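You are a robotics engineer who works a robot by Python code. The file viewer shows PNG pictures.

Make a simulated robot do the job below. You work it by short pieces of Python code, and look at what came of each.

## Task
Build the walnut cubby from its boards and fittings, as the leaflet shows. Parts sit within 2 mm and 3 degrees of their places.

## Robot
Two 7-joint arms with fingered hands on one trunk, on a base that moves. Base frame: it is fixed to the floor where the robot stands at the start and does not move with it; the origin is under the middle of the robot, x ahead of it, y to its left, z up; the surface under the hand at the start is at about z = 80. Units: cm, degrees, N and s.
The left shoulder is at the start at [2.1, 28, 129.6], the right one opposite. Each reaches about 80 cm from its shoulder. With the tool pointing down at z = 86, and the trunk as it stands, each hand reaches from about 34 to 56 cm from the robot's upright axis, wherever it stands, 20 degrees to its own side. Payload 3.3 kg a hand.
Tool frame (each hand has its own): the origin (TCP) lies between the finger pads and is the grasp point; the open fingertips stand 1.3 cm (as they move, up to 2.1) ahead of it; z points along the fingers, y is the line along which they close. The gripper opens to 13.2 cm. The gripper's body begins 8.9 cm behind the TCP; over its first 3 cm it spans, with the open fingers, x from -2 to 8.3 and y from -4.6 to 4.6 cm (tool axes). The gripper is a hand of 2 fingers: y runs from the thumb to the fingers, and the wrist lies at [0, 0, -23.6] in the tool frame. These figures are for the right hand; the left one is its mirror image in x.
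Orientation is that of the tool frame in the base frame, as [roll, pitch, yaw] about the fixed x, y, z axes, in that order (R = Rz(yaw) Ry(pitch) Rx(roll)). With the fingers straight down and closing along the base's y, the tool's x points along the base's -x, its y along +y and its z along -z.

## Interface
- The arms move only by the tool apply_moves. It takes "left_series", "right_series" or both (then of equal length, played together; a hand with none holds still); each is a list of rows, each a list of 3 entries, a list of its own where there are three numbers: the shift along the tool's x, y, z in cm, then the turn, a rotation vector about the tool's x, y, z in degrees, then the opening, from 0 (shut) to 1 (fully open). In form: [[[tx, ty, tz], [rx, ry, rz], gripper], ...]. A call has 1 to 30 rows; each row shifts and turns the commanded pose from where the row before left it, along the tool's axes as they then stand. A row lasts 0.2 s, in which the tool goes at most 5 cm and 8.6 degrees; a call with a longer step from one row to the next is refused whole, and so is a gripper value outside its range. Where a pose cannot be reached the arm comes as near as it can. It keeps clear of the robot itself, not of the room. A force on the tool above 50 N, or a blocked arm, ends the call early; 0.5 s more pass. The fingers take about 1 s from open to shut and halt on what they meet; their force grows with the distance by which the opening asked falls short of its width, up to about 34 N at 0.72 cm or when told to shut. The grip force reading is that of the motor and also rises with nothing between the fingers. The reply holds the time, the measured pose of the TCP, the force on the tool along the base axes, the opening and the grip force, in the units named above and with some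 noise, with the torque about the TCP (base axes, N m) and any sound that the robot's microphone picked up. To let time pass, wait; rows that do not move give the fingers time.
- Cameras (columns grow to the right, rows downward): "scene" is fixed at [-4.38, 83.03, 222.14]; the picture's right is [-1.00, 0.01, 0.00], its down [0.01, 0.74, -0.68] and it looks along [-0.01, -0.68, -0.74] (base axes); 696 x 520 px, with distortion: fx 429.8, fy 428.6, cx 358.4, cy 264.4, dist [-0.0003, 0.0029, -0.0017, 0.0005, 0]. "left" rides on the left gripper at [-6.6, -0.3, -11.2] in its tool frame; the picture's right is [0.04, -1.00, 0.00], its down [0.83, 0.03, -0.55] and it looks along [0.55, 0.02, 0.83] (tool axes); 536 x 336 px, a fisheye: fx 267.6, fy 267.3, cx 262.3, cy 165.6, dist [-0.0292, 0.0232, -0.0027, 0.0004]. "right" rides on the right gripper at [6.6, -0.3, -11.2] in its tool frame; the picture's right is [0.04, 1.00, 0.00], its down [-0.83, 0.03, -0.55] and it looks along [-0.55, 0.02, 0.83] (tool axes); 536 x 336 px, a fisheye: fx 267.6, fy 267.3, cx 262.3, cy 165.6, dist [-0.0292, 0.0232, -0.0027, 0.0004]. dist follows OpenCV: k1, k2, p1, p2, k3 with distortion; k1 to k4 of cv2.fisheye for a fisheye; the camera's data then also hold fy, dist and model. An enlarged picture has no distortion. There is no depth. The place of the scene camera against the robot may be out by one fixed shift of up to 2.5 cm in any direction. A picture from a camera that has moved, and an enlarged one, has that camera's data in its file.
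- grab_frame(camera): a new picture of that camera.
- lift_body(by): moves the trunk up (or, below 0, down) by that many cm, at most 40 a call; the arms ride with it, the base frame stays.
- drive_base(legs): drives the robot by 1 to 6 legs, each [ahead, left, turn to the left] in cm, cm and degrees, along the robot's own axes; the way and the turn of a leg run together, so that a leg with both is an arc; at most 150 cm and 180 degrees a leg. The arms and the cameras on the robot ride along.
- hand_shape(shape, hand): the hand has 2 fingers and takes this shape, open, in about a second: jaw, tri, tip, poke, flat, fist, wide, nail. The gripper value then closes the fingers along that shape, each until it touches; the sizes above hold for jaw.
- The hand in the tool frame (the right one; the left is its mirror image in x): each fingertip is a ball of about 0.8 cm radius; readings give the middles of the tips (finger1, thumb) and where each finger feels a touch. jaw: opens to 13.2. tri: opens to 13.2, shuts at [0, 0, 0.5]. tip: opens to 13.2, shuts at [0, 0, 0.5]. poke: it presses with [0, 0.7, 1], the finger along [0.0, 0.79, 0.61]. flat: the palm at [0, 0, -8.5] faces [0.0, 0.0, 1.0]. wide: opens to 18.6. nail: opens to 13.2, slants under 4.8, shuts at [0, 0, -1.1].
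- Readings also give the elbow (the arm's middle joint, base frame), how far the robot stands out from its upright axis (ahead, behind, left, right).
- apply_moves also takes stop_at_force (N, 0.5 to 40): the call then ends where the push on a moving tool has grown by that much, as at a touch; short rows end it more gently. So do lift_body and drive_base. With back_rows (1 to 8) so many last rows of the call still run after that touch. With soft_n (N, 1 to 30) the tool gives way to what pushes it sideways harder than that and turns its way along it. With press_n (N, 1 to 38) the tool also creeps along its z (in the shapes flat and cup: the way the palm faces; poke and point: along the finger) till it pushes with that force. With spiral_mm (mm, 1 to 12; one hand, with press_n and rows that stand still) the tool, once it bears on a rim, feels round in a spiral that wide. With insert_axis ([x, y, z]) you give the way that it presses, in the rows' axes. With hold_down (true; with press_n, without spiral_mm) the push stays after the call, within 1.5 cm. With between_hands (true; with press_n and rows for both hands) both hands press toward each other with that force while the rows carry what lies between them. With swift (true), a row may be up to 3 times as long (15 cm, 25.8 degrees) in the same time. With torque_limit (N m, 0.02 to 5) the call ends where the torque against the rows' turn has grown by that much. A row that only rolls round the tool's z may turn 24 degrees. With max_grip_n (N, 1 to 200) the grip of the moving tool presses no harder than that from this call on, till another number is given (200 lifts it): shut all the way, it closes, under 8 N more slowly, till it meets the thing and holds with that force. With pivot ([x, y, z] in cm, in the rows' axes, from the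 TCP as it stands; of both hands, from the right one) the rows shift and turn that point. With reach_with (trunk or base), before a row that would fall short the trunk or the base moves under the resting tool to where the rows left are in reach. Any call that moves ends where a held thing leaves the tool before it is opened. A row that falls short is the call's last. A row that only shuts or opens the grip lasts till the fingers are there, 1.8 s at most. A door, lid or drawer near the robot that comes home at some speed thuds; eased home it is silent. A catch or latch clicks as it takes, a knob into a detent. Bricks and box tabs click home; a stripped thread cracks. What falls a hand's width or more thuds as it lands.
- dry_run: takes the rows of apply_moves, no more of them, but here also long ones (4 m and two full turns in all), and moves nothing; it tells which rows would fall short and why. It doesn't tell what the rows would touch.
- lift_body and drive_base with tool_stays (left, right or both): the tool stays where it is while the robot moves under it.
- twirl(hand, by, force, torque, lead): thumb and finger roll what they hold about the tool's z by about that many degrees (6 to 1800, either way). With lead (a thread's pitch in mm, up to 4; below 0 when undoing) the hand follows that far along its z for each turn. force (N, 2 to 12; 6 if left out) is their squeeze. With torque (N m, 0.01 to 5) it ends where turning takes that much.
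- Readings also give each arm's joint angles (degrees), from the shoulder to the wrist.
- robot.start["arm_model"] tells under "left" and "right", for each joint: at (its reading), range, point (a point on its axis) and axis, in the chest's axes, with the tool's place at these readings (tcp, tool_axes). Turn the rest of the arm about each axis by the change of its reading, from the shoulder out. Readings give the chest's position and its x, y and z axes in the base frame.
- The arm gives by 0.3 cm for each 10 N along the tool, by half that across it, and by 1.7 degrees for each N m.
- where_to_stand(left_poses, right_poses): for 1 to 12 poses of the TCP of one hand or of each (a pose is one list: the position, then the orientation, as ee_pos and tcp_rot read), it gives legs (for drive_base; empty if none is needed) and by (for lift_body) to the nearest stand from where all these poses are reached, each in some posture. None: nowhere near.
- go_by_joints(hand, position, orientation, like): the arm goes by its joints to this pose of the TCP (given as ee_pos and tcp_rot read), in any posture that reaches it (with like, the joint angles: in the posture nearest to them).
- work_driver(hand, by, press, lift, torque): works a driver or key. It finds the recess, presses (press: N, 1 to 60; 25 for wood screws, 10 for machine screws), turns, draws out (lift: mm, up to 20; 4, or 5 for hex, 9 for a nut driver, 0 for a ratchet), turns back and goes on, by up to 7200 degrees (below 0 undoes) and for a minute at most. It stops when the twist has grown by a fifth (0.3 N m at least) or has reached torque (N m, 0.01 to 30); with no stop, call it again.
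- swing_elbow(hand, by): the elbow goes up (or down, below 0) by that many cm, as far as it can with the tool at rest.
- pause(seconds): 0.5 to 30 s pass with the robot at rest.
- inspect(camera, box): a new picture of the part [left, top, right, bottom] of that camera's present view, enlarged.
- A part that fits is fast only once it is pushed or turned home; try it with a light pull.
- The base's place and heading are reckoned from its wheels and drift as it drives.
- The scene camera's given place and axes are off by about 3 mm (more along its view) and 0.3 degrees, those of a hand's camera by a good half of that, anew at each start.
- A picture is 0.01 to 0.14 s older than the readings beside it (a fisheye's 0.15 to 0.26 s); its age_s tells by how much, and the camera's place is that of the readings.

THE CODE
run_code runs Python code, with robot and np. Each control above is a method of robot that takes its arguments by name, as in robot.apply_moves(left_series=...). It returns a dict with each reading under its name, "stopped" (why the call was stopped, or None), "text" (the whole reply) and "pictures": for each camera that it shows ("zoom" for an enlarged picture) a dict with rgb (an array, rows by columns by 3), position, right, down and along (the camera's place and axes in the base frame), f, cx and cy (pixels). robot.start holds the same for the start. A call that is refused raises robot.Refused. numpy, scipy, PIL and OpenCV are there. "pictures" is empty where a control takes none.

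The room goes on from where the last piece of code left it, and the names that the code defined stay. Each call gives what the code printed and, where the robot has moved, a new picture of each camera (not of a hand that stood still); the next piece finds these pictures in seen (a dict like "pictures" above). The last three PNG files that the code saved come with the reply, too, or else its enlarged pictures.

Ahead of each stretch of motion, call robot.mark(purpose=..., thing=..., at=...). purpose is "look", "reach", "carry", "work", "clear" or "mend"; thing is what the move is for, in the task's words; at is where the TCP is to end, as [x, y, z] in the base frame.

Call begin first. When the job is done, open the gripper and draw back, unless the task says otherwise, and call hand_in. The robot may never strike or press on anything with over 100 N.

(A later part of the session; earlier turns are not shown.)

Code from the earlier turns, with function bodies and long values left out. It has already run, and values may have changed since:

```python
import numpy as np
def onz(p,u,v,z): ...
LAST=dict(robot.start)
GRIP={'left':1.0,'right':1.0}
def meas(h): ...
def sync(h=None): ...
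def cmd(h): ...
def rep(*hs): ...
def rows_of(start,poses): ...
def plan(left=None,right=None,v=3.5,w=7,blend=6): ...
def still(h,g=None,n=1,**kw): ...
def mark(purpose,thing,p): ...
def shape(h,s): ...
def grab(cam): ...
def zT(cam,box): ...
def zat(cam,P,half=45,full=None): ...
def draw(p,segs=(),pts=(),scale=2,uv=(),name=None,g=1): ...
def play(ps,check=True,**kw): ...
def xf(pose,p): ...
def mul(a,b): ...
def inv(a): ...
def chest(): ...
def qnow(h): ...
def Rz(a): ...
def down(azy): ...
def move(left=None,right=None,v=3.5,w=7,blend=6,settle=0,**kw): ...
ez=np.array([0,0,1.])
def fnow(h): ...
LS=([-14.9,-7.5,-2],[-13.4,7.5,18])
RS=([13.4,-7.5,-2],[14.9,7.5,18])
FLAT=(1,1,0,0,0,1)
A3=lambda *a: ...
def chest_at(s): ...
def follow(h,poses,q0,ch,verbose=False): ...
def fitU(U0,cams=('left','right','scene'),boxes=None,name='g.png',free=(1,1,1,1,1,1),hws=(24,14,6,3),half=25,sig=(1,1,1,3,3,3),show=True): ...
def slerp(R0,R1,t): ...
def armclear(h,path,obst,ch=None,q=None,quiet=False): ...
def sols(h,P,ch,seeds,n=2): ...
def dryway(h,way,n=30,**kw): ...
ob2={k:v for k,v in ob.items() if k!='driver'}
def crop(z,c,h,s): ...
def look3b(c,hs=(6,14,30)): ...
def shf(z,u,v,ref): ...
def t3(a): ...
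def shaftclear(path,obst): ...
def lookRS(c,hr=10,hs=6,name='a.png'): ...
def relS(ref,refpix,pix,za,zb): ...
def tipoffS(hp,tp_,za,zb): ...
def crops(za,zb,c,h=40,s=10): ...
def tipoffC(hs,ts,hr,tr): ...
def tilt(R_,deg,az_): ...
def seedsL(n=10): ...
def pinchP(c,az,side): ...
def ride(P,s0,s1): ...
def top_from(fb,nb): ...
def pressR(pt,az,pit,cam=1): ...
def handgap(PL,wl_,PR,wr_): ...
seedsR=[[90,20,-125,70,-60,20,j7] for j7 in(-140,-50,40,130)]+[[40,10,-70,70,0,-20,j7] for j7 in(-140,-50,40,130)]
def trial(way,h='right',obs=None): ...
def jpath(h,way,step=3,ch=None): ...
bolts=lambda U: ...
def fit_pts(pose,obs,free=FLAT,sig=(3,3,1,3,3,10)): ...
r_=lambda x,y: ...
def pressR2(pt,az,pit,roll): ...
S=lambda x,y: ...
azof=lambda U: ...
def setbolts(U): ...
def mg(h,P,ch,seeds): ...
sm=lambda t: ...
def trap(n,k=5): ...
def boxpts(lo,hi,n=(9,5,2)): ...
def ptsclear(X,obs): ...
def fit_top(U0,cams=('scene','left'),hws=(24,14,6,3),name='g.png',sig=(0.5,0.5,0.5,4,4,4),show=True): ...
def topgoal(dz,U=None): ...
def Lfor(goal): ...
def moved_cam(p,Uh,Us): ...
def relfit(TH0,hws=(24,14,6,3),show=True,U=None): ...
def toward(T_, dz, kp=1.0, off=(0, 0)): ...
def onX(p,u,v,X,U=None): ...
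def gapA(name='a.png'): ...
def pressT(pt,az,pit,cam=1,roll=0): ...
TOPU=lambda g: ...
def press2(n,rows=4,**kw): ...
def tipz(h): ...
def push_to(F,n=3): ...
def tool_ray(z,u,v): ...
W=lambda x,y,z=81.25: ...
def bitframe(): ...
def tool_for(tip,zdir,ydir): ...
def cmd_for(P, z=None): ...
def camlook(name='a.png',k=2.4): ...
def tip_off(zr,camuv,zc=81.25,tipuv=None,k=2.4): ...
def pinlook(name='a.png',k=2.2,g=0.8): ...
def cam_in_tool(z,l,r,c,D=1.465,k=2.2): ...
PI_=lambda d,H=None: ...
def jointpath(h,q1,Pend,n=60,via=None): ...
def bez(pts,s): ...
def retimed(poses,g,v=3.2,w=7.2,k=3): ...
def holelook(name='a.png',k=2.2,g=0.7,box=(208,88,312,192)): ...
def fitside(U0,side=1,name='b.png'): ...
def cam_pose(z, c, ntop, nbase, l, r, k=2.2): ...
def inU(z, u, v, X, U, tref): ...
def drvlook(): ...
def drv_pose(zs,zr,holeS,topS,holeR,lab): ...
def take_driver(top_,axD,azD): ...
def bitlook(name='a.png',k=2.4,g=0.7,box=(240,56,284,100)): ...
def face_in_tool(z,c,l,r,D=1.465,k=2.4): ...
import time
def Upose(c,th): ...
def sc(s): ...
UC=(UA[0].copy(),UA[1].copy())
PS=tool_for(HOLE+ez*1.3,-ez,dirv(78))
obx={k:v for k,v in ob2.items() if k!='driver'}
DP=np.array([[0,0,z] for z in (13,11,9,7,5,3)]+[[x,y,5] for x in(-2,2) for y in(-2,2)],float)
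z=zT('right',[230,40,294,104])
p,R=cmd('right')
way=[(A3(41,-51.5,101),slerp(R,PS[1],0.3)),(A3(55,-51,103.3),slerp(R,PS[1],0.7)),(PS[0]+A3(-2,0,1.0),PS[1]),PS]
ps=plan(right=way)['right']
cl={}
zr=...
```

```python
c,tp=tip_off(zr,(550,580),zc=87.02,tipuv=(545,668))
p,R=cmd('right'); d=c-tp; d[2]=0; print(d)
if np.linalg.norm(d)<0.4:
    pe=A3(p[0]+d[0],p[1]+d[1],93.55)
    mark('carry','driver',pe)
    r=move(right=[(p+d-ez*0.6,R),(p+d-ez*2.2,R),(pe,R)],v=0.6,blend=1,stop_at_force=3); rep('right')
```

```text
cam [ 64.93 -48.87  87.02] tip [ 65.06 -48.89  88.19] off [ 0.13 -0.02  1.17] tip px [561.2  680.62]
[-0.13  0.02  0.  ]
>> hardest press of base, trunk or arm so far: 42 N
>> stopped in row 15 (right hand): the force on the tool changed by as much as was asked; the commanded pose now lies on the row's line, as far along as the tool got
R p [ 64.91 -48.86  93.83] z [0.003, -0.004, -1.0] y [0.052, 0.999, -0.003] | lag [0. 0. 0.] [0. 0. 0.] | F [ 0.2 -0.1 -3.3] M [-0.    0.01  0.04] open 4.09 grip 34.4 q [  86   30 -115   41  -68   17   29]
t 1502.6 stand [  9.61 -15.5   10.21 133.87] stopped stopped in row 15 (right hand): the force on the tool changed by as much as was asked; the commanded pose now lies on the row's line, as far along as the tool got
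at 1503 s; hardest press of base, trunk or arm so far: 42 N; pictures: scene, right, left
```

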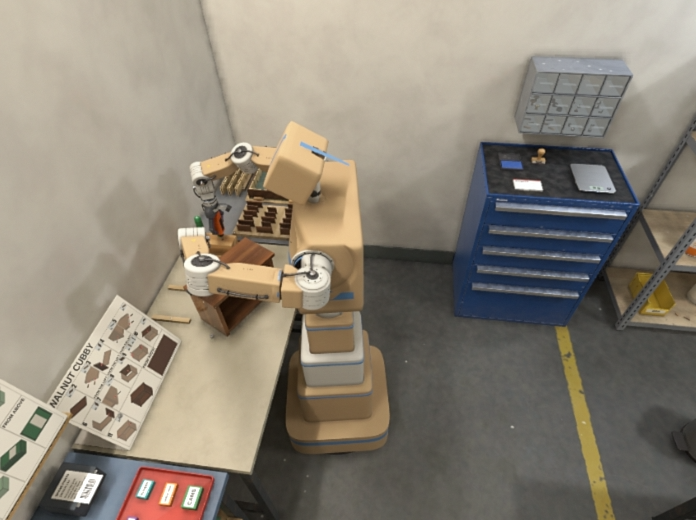

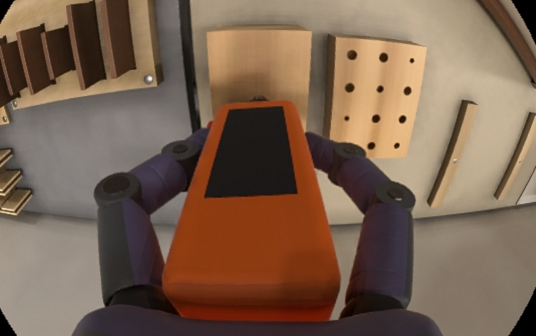

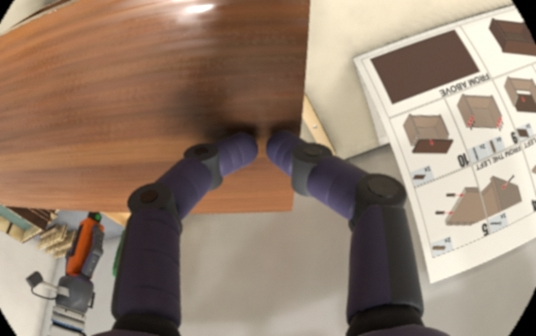

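```python
t0=time.time()
AZ0=np.degrees(np.arctan2(UC[1][1,1],UC[1][0,1])); print(AZ0)
C0=xf(UC,[0,-0.5,17.5]); C1=A3(46.5,-25,C0[2])
def turnposes(az0,dz,n=7): return [(C0+(C1-C0)*min(1,s*2),down(az0+dz*s)) for s in np.linspace(0,1,n)]
for st in[(9.6,-15.5,10.2,133.8),(10,-4,15,124)]:
    ch=chest_at(st)
    for h in('right','left'):
        for az0 in(AZ0,AZ0+180):
            s0=sols(h,(C0,down(az0)),ch,[[90,30,-120,90,-60,20,j] for j in(-140,-50,40,130)],2)
            for s_ in s0[:1]:
                print(st,h,round(az0),s_,[follow(h,turnposes(az0,dz),s_[0],ch) for dz in(180,-180)])
            if not s0: print(st,h,round(az0),'none')
print(time.time()-t0)
```

```text
-28.135726117947208
(9.6, -15.5, 10.2, 133.8) right -28 ([103, 5, -120, 93, -61, 11, -144], 23, 15) [(array([44.4,  0. , -0.8]), array([ 157.72,  -23.  , -147.  ,  105.62,   56.78,   54.35, -172.  ])), (array([ 0. , 22.8, 14.7]), array([ 104.14,   15.56, -120.  ,  107.32,  -61.21,    5.38,   37.87]))]
(9.6, -15.5, 10.2, 133.8) right 152 ([106, 3, -124, 94, -56, 13, 38], 23, 14) [(array([ 0. , 22.9, 14.7]), array([ 106.39,   14.26, -123.49,  107.75,  -57.56,    6.51, -141.  ])), (array([15. ,  0. , 14.3]), array([ 82.54,  20.07, -87.7 , 105.32, -84.  ,  -9.61, 172.  ]))]
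(9.6, -15.5, 10.2, 133.8) left -28 none
(9.6, -15.5, 10.2, 133.8) left 152 none
(10, -4, 15, 124) right -28 ([125, 33, -124, 122, -64, 17, -143], 20, 16) [(array([53.4,  0. , 15.4]), array([ 140.28,   36.03, -145.49,  131.79,  -49.9 ,   16.17, -172.  ])), (array([ 0. , 13. , 15.4]), array([ 126.87,   45.77, -123.56,  130.98,  -69.45,   14.93,   33.6 ]))]
(10, -4, 15, 124) right 152 ([128, 32, -128, 122, -60, 18, 38], 19, 16) [(array([ 0. , 13. , 15.4]), array([ 127.26,   45.56, -124.14,  130.99,  -68.98,   14.97, -146.34])), (array([14.3,  0. , 15.4]), array([ 116.34,   49.2 , -108.44,  130.52,  -80.28,   13.92,  172.  ]))]
(10, -4, 15, 124) left -28 none
(10, -4, 15, 124) left 152 none
4.13953971862793
at 1503 s; hardest press of base, trunk or arm so far: 42 N; pictures: none, as the robot has not moved
```

```python
p,R=cmd('right'); mark('clear','driver',p+A3(-8.5,0,1.5))
r=still('right',0.62,1); 
pl,Rl=cmd('left')
wayL=[(pl+ez*2.5,Rl),(A3(51,2,108),Rl),(A3(47,14,110),Rl)]
wayR=[(p+ez*1.0,R),(p+A3(-2,0,1.6),R),(p+A3(-9,0,2),R)]
print(dryway('left',wayL),dryway('right',wayR))
r=move(left=wayL,right=wayR,v=3,blend=2); sync(); rep('right'); rep('left')
zs,zr=drvlook()
```

```text
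>> hardest press of base, trunk or arm so far: 42 N
(10, 'every row is in reach') (5, 'every row is in reach')
>> hardest press of base, trunk or arm so far: 42 N
R p [ 56.   -48.8   95.95] z [0.003, -0.004, -1.0] y [0.052, 0.999, -0.003] | lag [0. 0. 0.] [0. 0. 0.] | F [ 0.1 -0.8 -0.3] M [-0.04 -0.02 -0.01] open 7.99 grip 0.0 q [  88   52 -105   87  -73   -1   48]
t 1506.8 stand [  9.6  -15.5   10.21 134.18] stopped None
L p [ 47.09  14.12 108.97] z [0.239, -0.109, -0.965] y [-0.454, -0.891, -0.012] | lag [0. 0. 0.] [0. 0. 0.] | F [-0.3 -0.4  0.2] M [0.01 0.03 0.03] open 0.2 grip 0.0 q [ 108   41 -105  112  -70    2   35]
t 1506.8 stand [  9.6  -15.5   10.21 134.18] stopped None
at 1507 s; hardest press of base, trunk or arm so far: 42 N; pictures: scene, right, left, a.png
```

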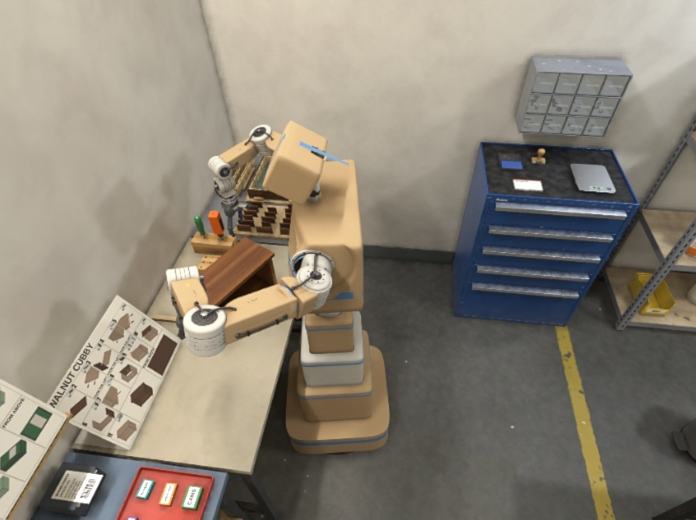

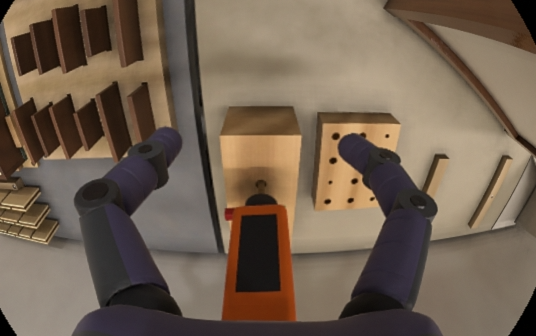

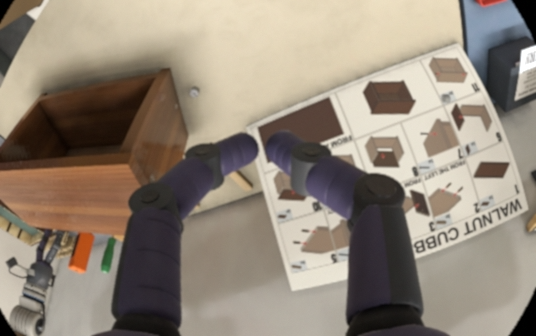

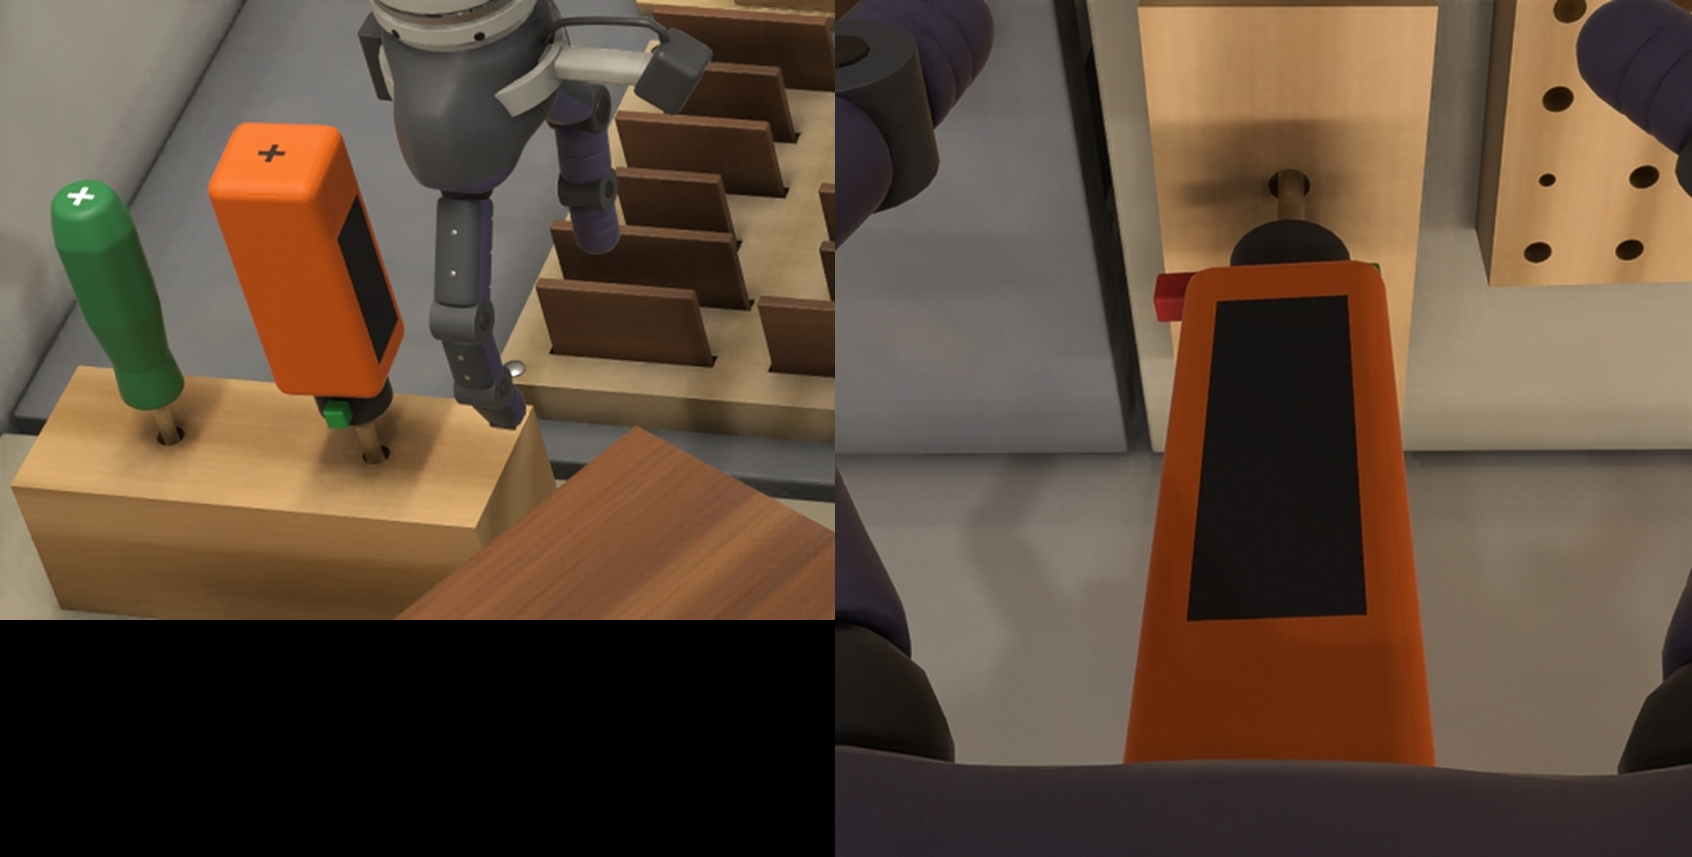

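```python
fr=grab('right'); fl=grab('left')
print('holder base corners',onz(fr,318,113,80.05),onz(fr,392,114,80.05),'top',onz(fr,322,124,83.05),onz(fr,400,124,83.05))
print('battens',onz(fr,441,155,80.5),onz(fr,506,156,80.5))
print('cam1',onz(fl,196,91,81.15))
Un,pics=fitU(UC,cams=('left','scene'),boxes=(LS,RS,TOPU(0)),free=FLAT,hws=(14,8,4,3))
print(Un[0],np.degrees(np.arctan2(Un[1][1,1],Un[1][0,1])))
z=zat('left',[A3(54.6,-2,81.1)],14); draw(z,scale=1.5,name='b.png',g=0.8)
```

```text
holder base corners [ 60.48 -42.63  80.05] [ 60.25 -33.47  80.05] top [ 60.43 -42.78  83.05] [ 60.16 -33.87  83.05]
battens [ 65.64 -24.1   80.5 ] [65.69 -8.31 80.5 ]
cam1 [54.19 -1.49 81.15]
fit: d [-0.38 -0.    0.    0.    0.    0.36] inliers 268/315
[ 48.46 -19.66  82.05] -27.779854315634747
at 1507 s; hardest press of base, trunk or arm so far: 42 N; pictures: g.png, b.png
```

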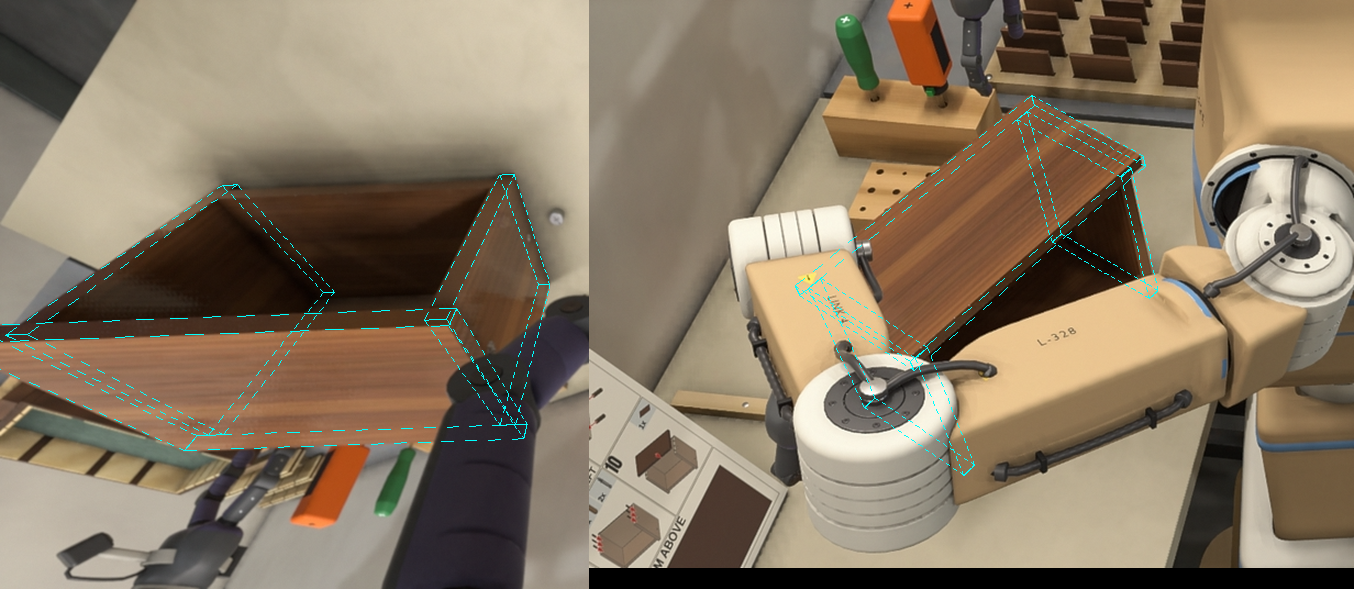

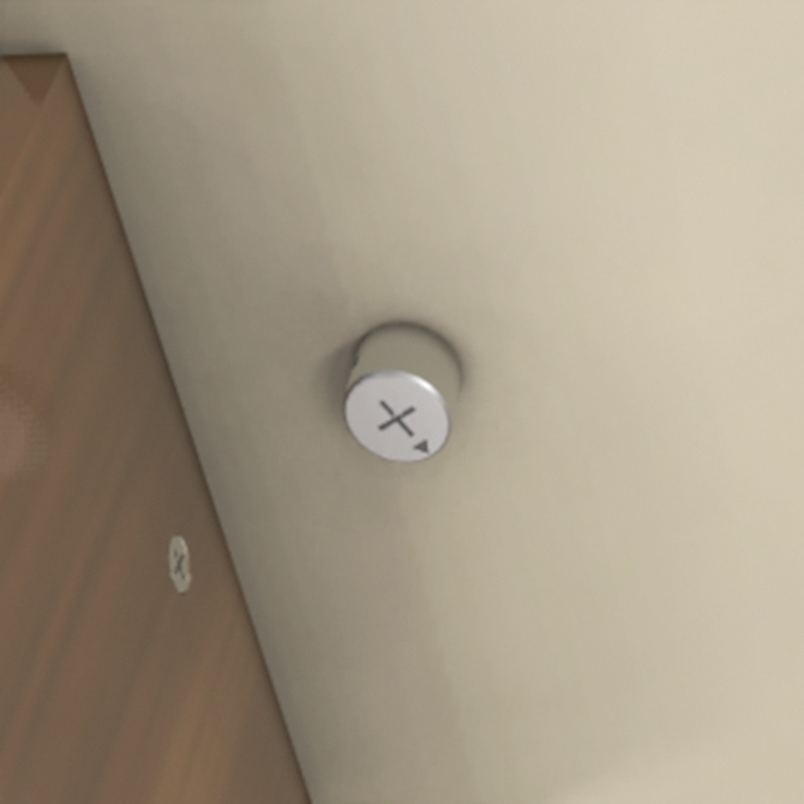

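```python
c1=onz(z,397/1.5,418/1.5,81.15); a1=onz(z,428/1.5,452/1.5,81.15); CAM1=c1; AZC1=np.degrees(np.arctan2(*(a1-c1)[[1,0]])); print(c1,AZC1)
UC=Un; AZ0=np.degrees(np.arctan2(UC[1][1,1],UC[1][0,1]))
def setU(U):
    for k in('bot','A','B','panel'): ob2[k]=(U,ob2[k][1])
    ob2['top']=(U,([-16,-8.5,18],[16,7.5,19.5]))
setU(UC); ob2['driver']=(ob2['driver'][0].__class__((A3(65.3,-48.9,95),np.eye(3))),ob2['driver'][1])
C0=xf(UC,[0,-0.5,0]); PW=(A3(C0[0],C0[1],105),down(AZ0+180))
p,R=cmd('right')
way=[(p+A3(-1.5,0.5,7),R,0.7),(A3(51,-37,106.5),slerp(R,PW[1],0.5),0.9),PW+(1.0,)]
print(trial(way)); ps=plan(right=way)['right']; armclear('right',ps,ob2)
mark('reach','cubby',PW[0]); r=move(right=way); r=shape('right','wide'); rep('right'); print(LAST['right_fingertips'],LAST['right_opening'])
```

```text
[54.48 -2.11 81.15] 0.972998009879327
(14, 'every row is in reach', {'top': (2.1, 13)})
right arm {}
>> hardest press of base, trunk or arm so far: 42 N
>> hardest press of base, trunk or arm so far: 42 N
R p [ 48.05 -19.48 104.81] z [-0.006, -0.003, -1.0] y [-0.885, 0.466, 0.003] | lag [ 0.03 -0.04 -0.19] [-0.2  0.3 -0. ] | F [-0.2  0.3  0. ] M [ 0.02  0.02 -0.03] open 18.59 grip 0.1 q [ 109    7 -112   98  -68   16   39]
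t 1511.7 stand [  9.6  -15.5   10.21 133.26] stopped None
[[0.02, 10.15, -1.14], [-0.06, -10.09, -1.49]] 18.59
at 1512 s; hardest press of base, trunk or arm so far: 42 N; pictures: scene, right
```

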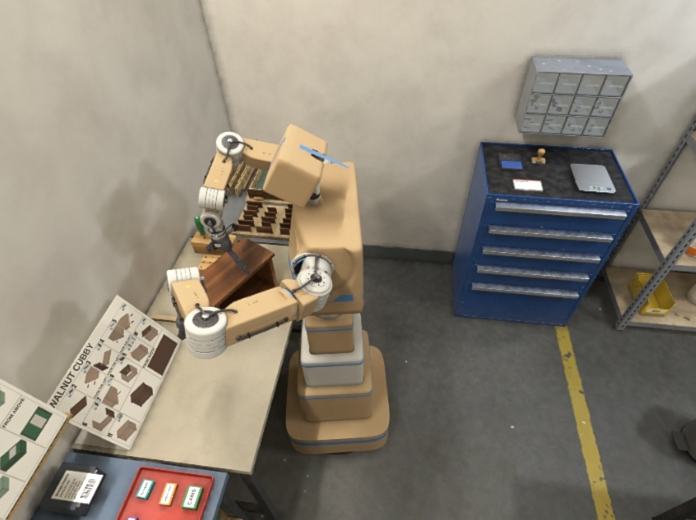

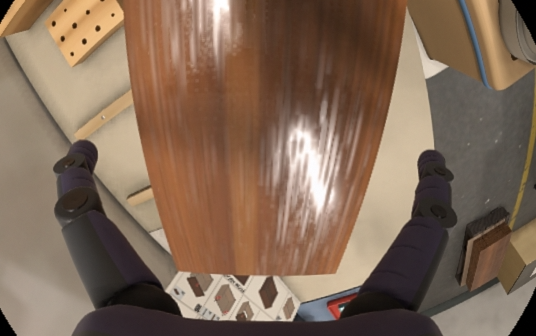

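```python
p,R=cmd('right'); pg=A3(p[0],p[1],99.9)
mark('reach','cubby',pg)
r=move(right=[(pg,R)],v=0.8,stop_at_force=4); print(r['stopped'],meas('right')[0])
if not r['stopped']:
    r=still('right',0.7,4,max_grip_n=200); rep('right'); print(LAST['right_fingertips'],LAST.get('right_touch'))
```

```text
>> hardest press of base, trunk or arm so far: 42 N
None [ 48.01 -19.51  99.55]
>> hardest press of base, trunk or arm so far: 42 N
R p [ 47.92 -19.57  99.76] z [-0.001, -0.002, -1.0] y [-0.883, 0.469, 0.0] | lag [-0.1  -0.14 -0.14] [-0.1  0.  -0.2] | F [-2.1  0.1  2.7] M [-0.03 -0.06  0.05] open 16.3 grip 33.7 q [ 102    6 -115   96  -65   10   37]
t 1516.0 stand [  9.6  -15.5   10.21 133.43] stopped None
[[0.08, 8.63, -0.42], [-0.03, -8.62, -0.42]] [[0.01, 7.97, -1.66], [0.01, -7.98, -1.59]]
at 1516 s; hardest press of base, trunk or arm so far: 42 N; pictures: scene, right
```

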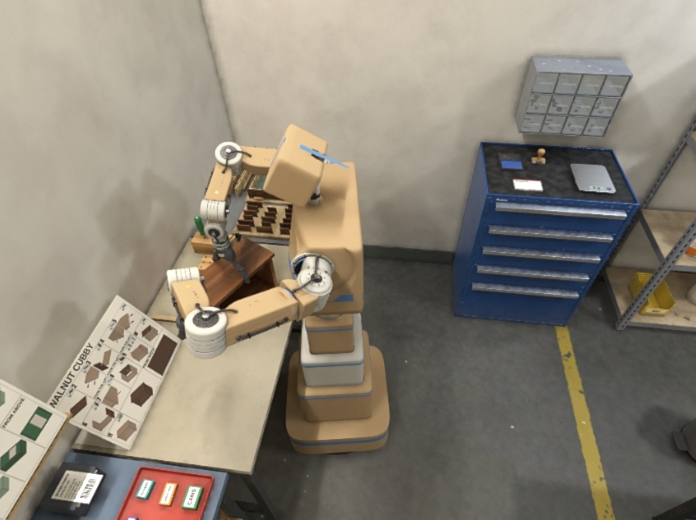

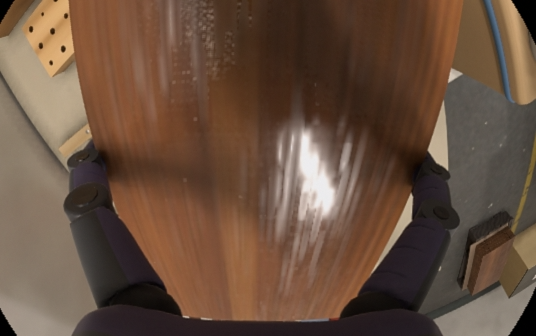

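```python
PG=cmd('right'); REL=mul(inv(meas('right')),UC)
def cubpose(s):
    c=bez([A3(*UC[0]),A3(44.5,-21,82.05),A3(45,-17.5,82.05),A3(45.8,-19,82.05),A3(46.3,-26,82.05)],s); return (c,Rz(180*s)@UC[1])
def cubclear(U):
    ed=np.vstack([np.linspace([sx*14.9,-7.5,-1.5],[sx*14.9,7.5,-1.5],16) for sx in(1,-1)]+[np.linspace([-14.9,sy*7.5,-1.5],[14.9,sy*7.5,-1.5],30) for sy in(1,-1)])@U[1].T+U[0]
    I3=(np.zeros(3),np.eye(3))
    o=ptsclear(ed,{'cam':(I3,([53.7,-2.9,79],[55.3,-1.3,82])),'holder':(I3,([60,-43,79],[72,-33.3,84])),'bat1':(I3,([65,-25,79],[83,-22,82])),'bat2':(I3,([65,-10,79],[83,-7,82])),'stand':ob2['stand']}); o['edge']=ed[:,0].min()-25.4; return o
cl={}
for s in np.linspace(0,1,61):
    for k,v in cubclear(cubpose(s)).items(): cl[k]=round(min(cl.get(k,99),v),1)
print(cl)
REL=mul(inv(PG),UC)
TP=[mul(cubpose(s),inv(REL)) for s in np.linspace(0,1,61)]
rows=retimed(TP,GRIP['right'],v=2,w=5.0,k=4); print(len(rows))
idx=np.unique(np.round(np.linspace(-1,len(rows)-1,26)).astype(int))[1:]
print(robot.dry_run(right_series=rows_of(cmd('right'),[rows[i] for i in idx]))['text'][:200])
mark('carry','cubby',TP[-1][0])
r=play({'right':rows[:8]},check=False); rep('right'); print(LAST['right_fingertips'],LAST.get('right_touch'))
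```

```text
{'cam': 1.9, 'holder': 2.9, 'bat1': 2.5, 'bat2': 3.0, 'stand': 12.7, 'edge': np.float64(3.3)}
39
every row is in reach
right fingertips at the last pose, as now bent (base frame): [[50.6, -37.5, 100.2], [36.6, -27.5, 100.2]]
>> hardest press of base, trunk or arm so far: 42 N
R p [ 45.98 -19.98  99.91] z [0.0, -0.002, -1.0] y [-0.998, -0.056, 0.0] | lag [ 0.09 -0.03  0.01] [-0.1 -0.  -1.5] | F [-0.1 -0.   3.3] M [-0.    0.01 -0.87] open 15.74 grip 33.4 q [ 106    6 -118  103  -61    9   13]
t 1518.0 stand [  9.6  -15.5   10.21 133.19] stopped None
[[-0.03, 8.36, -0.11], [0.0, -8.48, -0.28]] [[0.04, 7.95, -1.61], [0.05, -8.0, -1.44]]
at 1518 s; hardest press of base, trunk or arm so far: 42 N; pictures: scene, right
```

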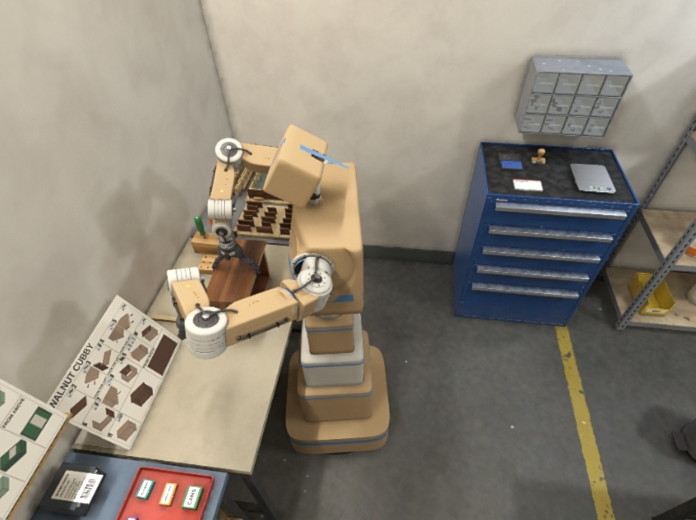

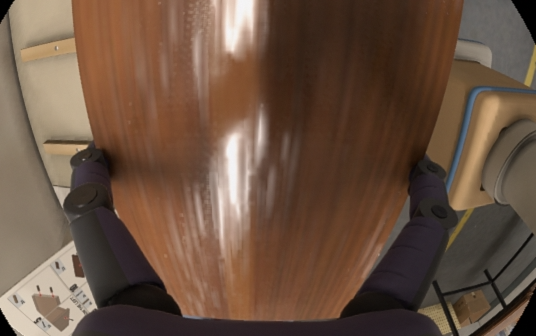

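```python
r=play({'right':rows[8:]},check=False); rep('right'); print(LAST['right_fingertips'],LAST.get('right_touch'))
Un,pics=fitU(mul(meas('right'),REL),cams=('left','scene','right'),boxes=(LS,RS,TOPU(0)),free=FLAT,hws=(20,10,5,3))
print(Un[0],np.degrees(np.arctan2(Un[1][1,0],Un[1][0,0])))
```

```text
>> hardest press of base, trunk or arm so far: 42 N
>> hardest press of base, trunk or arm so far: 42 N
R p [ 46.93 -26.13 100.3 ] z [-0.005, 0.003, -1.0] y [0.87, -0.492, -0.005] | lag [0.19 0.11 0.4 ] [ 0.1  0.3 -1.7] | F [-1.8  4.1 10.6] M [ 0.03  0.07 -0.91] open 14.87 grip 33.7 q [ 112   14 -128  112  -52    9 -137]
t 1525.0 stand [  9.6  -15.5   10.21 133.3 ] stopped None
[[0.04, 8.11, -0.04], [-0.03, -8.49, -0.21]] [[0.05, 7.89, -1.45], [0.01, -8.27, -1.17]]
fit: d [ 0.17  0.14  0.    0.    0.   -0.84] inliers 149/201
[ 46.59 -25.69  82.45] 59.670504245819906
at 1525 s; hardest press of base, trunk or arm so far: 42 N; pictures: scene, right, g.png
```

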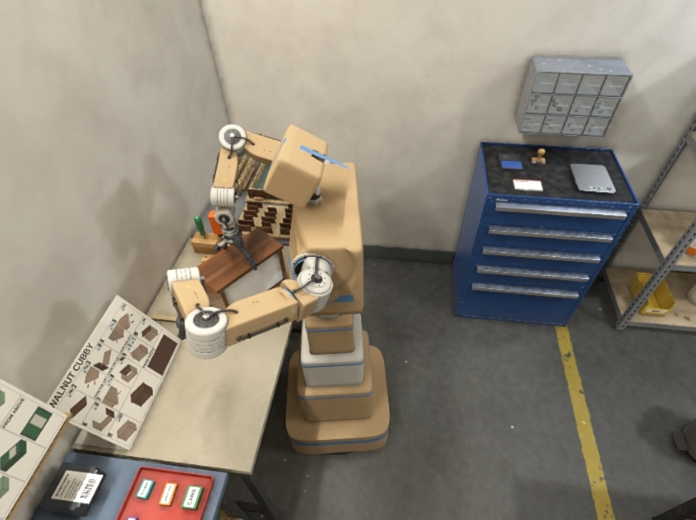

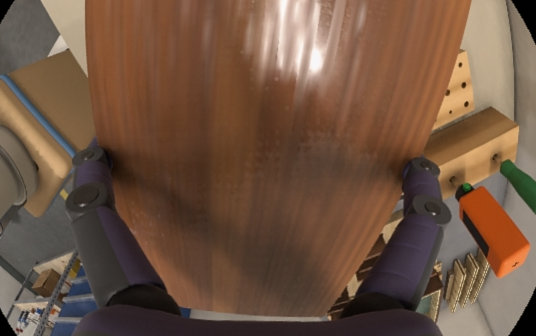

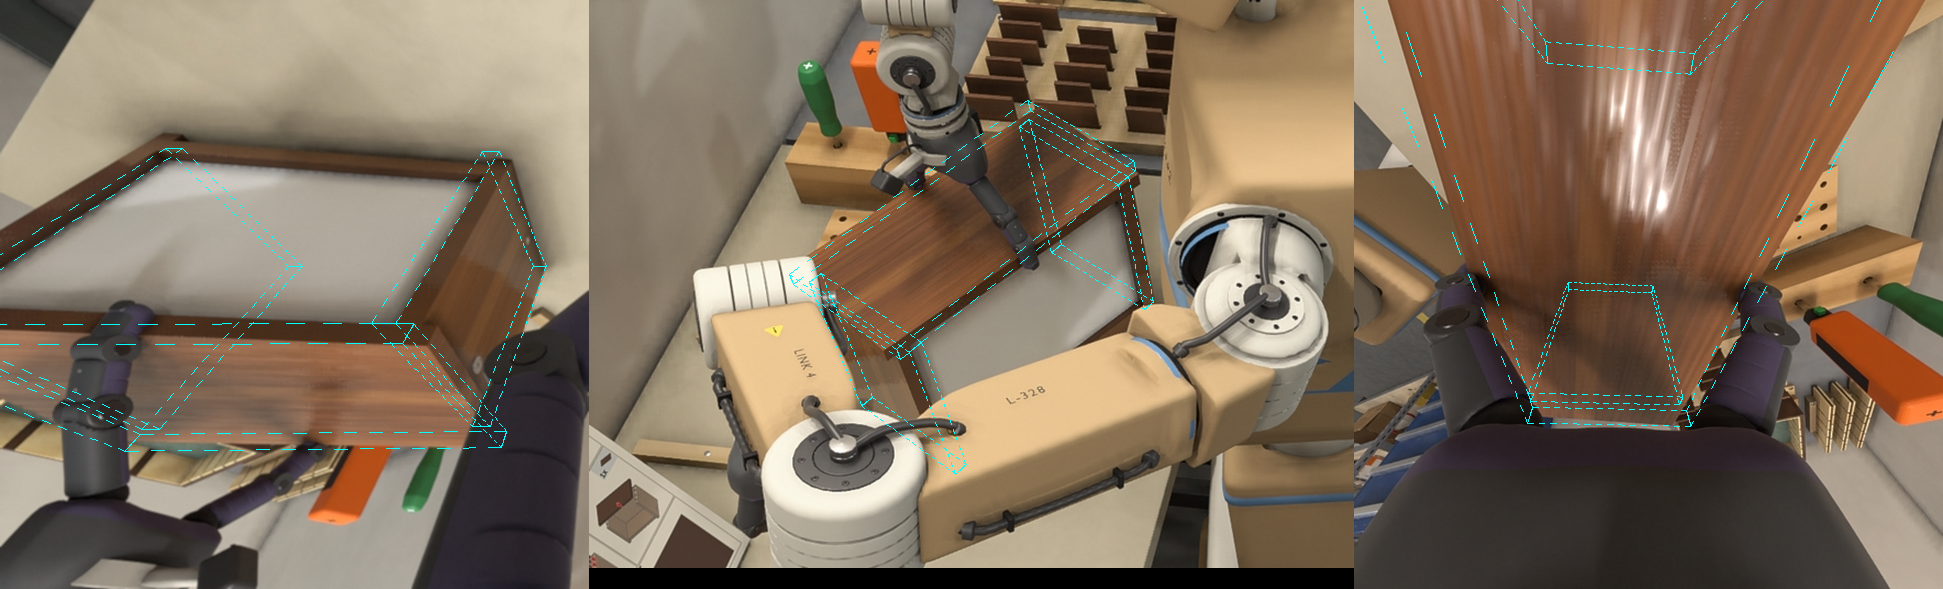

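```python
p,R=cmd('right'); mark('clear','cubby',p+ez*6)
pm,Rm_=meas('right')
r=play({'right':[(pm,Rm_,0.8),(pm,Rm_,0.9),(pm,Rm_,1.0),(pm+ez*0.3,Rm_,1.0),(pm+ez*1.5,Rm_,1.0),(pm+ez*3.5,Rm_,1.0),(pm+ez*5.3,Rm_,1.0),(pm+ez*6,Rm_,1.0)]},check=False); rep('right')
Un,pics=fitU((A3(46.3,-25.5,82.05),Rz(60)),cams=('left','scene','right'),boxes=(LS,RS,TOPU(0)),free=FLAT,hws=(24,14,6,3))
print(Un[0],np.degrees(np.arctan2(Un[1][1,0],Un[1][0,0])))
```

```text
>> hardest press of base, trunk or arm so far: 42 N
R p [ 47.08 -26.1  106.26] z [-0.005, 0.003, -1.0] y [0.87, -0.492, -0.005] | lag [ 0.15  0.03 -0.04] [-0.  0. -0.] | F [-0.3 -0.5  0. ] M [ 0.01 -0.01 -0.02] open 18.53 grip 0.1 q [ 121   16 -124  114  -56   17 -136]
t 1527.6 stand [  9.6  -15.5   10.21 133.36] stopped None
fit: d [ 0.09 -0.25  0.    0.    0.   -1.22] inliers 167/182
[ 46.39 -25.75  82.05] 58.777645145315695
at 1528 s; hardest press of base, trunk or arm so far: 42 N; pictures: scene, right, g.png
```

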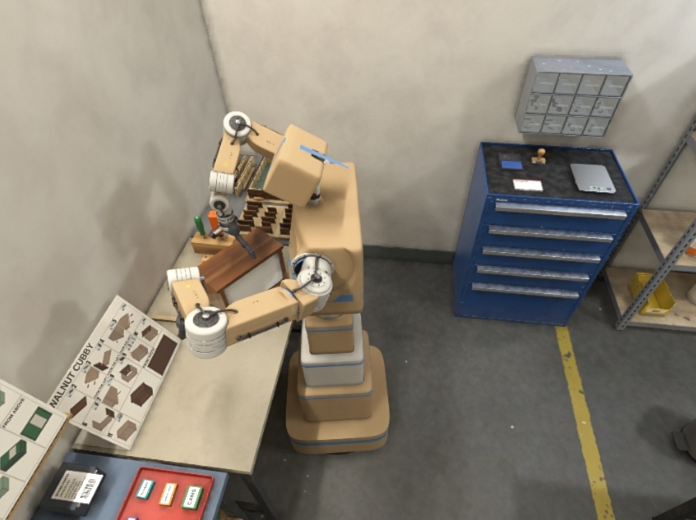

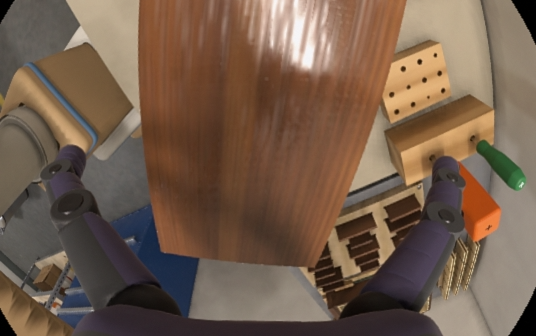

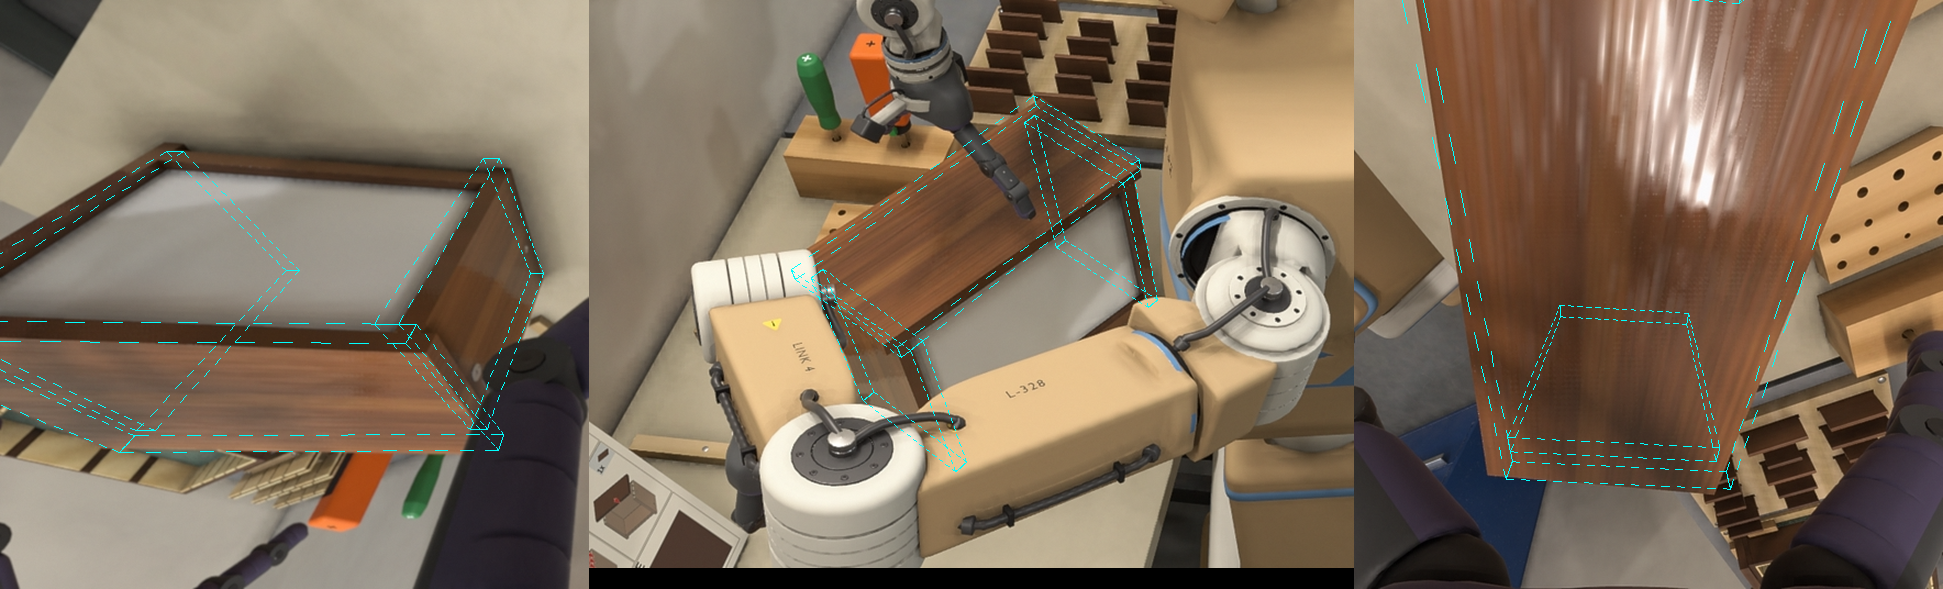

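```python
Un,pics=fitU((A3(45.8,-25.1,82.05),Rz(59)),cams=('left','scene','right'),boxes=(LS,RS,TOPU(0)),free=FLAT,hws=(12,8,5,3))
print(Un[0],np.degrees(np.arctan2(Un[1][1,0],Un[1][0,0])))
```

```text
fit: d [ 0.23 -0.16  0.    0.    0.   -0.96] inliers 144/172
[ 46.03 -25.26  82.05] 58.042825340021615
at 1528 s; hardest press of base, trunk or arm so far: 42 N; pictures: g.png
```

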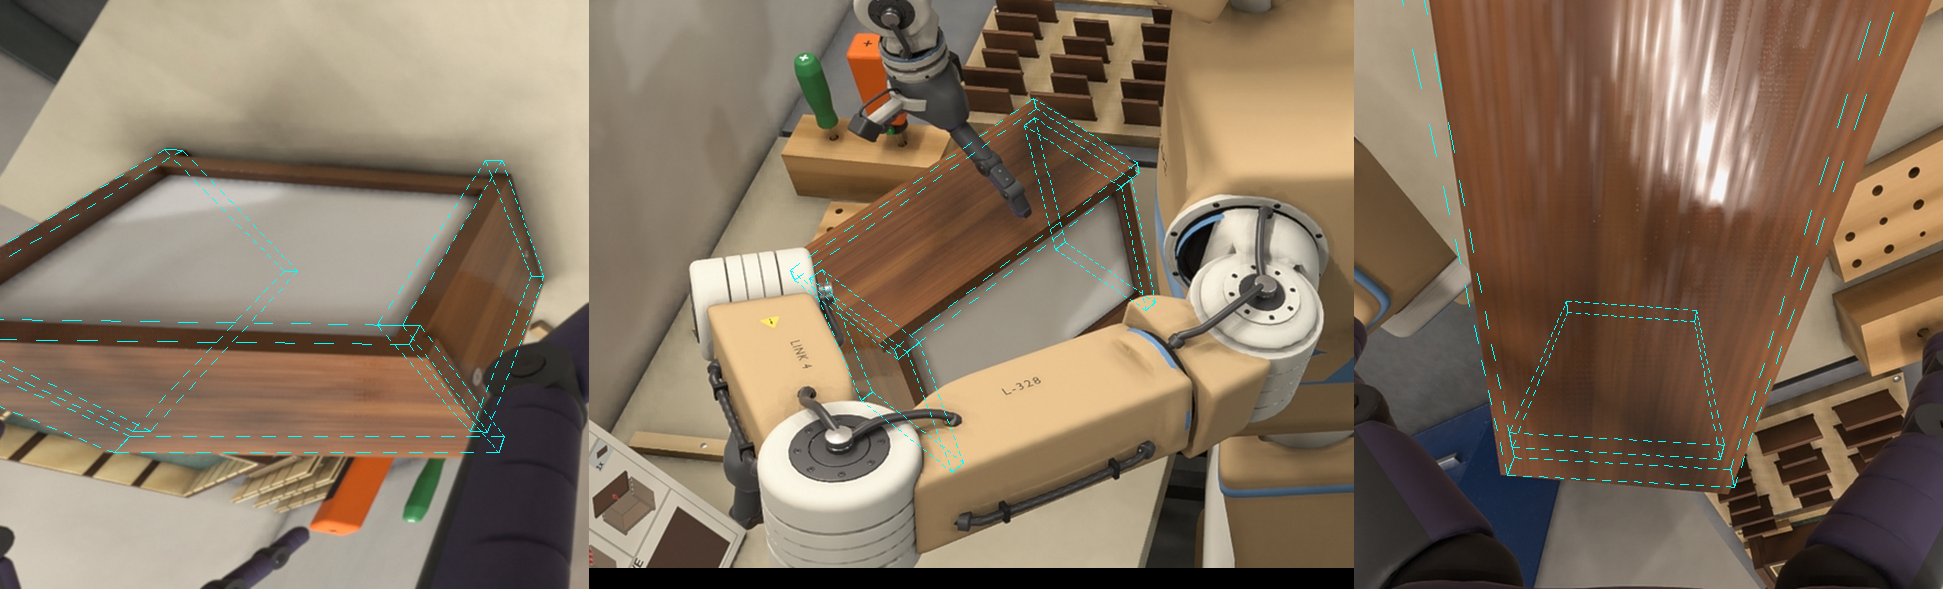

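```python
pl_,ps_,pr_=pics
def P_(p,x,y,off,z): return onz(p,(x-off)/1.1,y/1.1,z)
a,b=P_(pr_,1485,475,1354,101.55),P_(pr_,1722,492,1354,101.55); c,d=P_(pr_,1425,0,1354,101.55),P_(pr_,1930,0,1354,101.55)
print(a,b,c,d,np.linalg.norm(a-b),np.degrees(np.arctan2(*(c-a)[[1,0]])),np.degrees(np.arctan2(*(d-b)[[1,0]])))
X=(c-a)/np.linalg.norm(c-a)+(d-b)/np.linalg.norm(d-b); X/=np.linalg.norm(X); th=np.degrees(np.arctan2(X[1],X[0])); Ug=((a+b)/2+X*16+Rz(th)[:,1]*0.5-ez*19.5,Rz(th)); print(Ug[0],th)
Un,pics=fitU(Ug,cams=('left','scene','right'),boxes=(LS,RS,TOPU(0)),free=FLAT,hws=(6,4,3))
print(Un[0],np.degrees(np.arctan2(Un[1][1,0],Un[1][0,0])))
```

```text
[ 29.82 -34.14 101.55] [ 43.77 -43.44 101.55] [ 44.79 -14.49 101.55] [ 59.29 -22.01 101.55] 16.770542566940968 52.706155150050456 54.0996046029615
[ 45.93 -25.65  82.05] 53.40287987650598
fit: d [ 0.17 -0.06  0.    0.    0.   -0.33] inliers 206/234
[ 46.1  -25.7   82.05] 53.06953249527277
at 1528 s; hardest press of base, trunk or arm so far: 42 N; pictures: g.png
```

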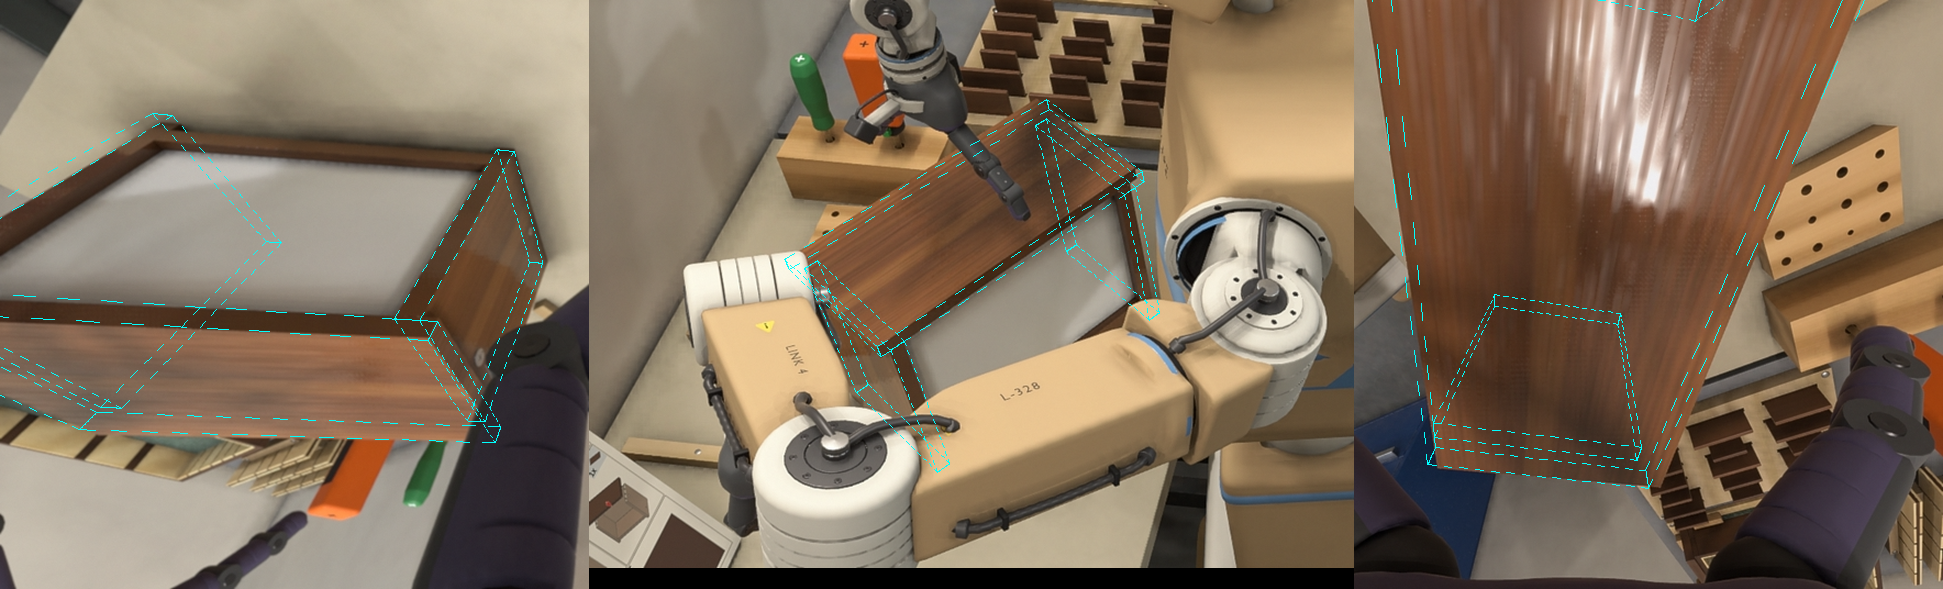

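```python
fl=grab('left'); draw(fl,scale=3,name='a.png',g=0.8)
z=zT('scene',[185,215,305,335]); draw(z,scale=1.4,name='b.png',g=0.8)
fr=grab('right'); draw(fr,scale=3,name='c.png',g=0.8)
```

```text
at 1528 s; hardest press of base, trunk or arm so far: 42 N; pictures: a.png, b.png, c.png
```

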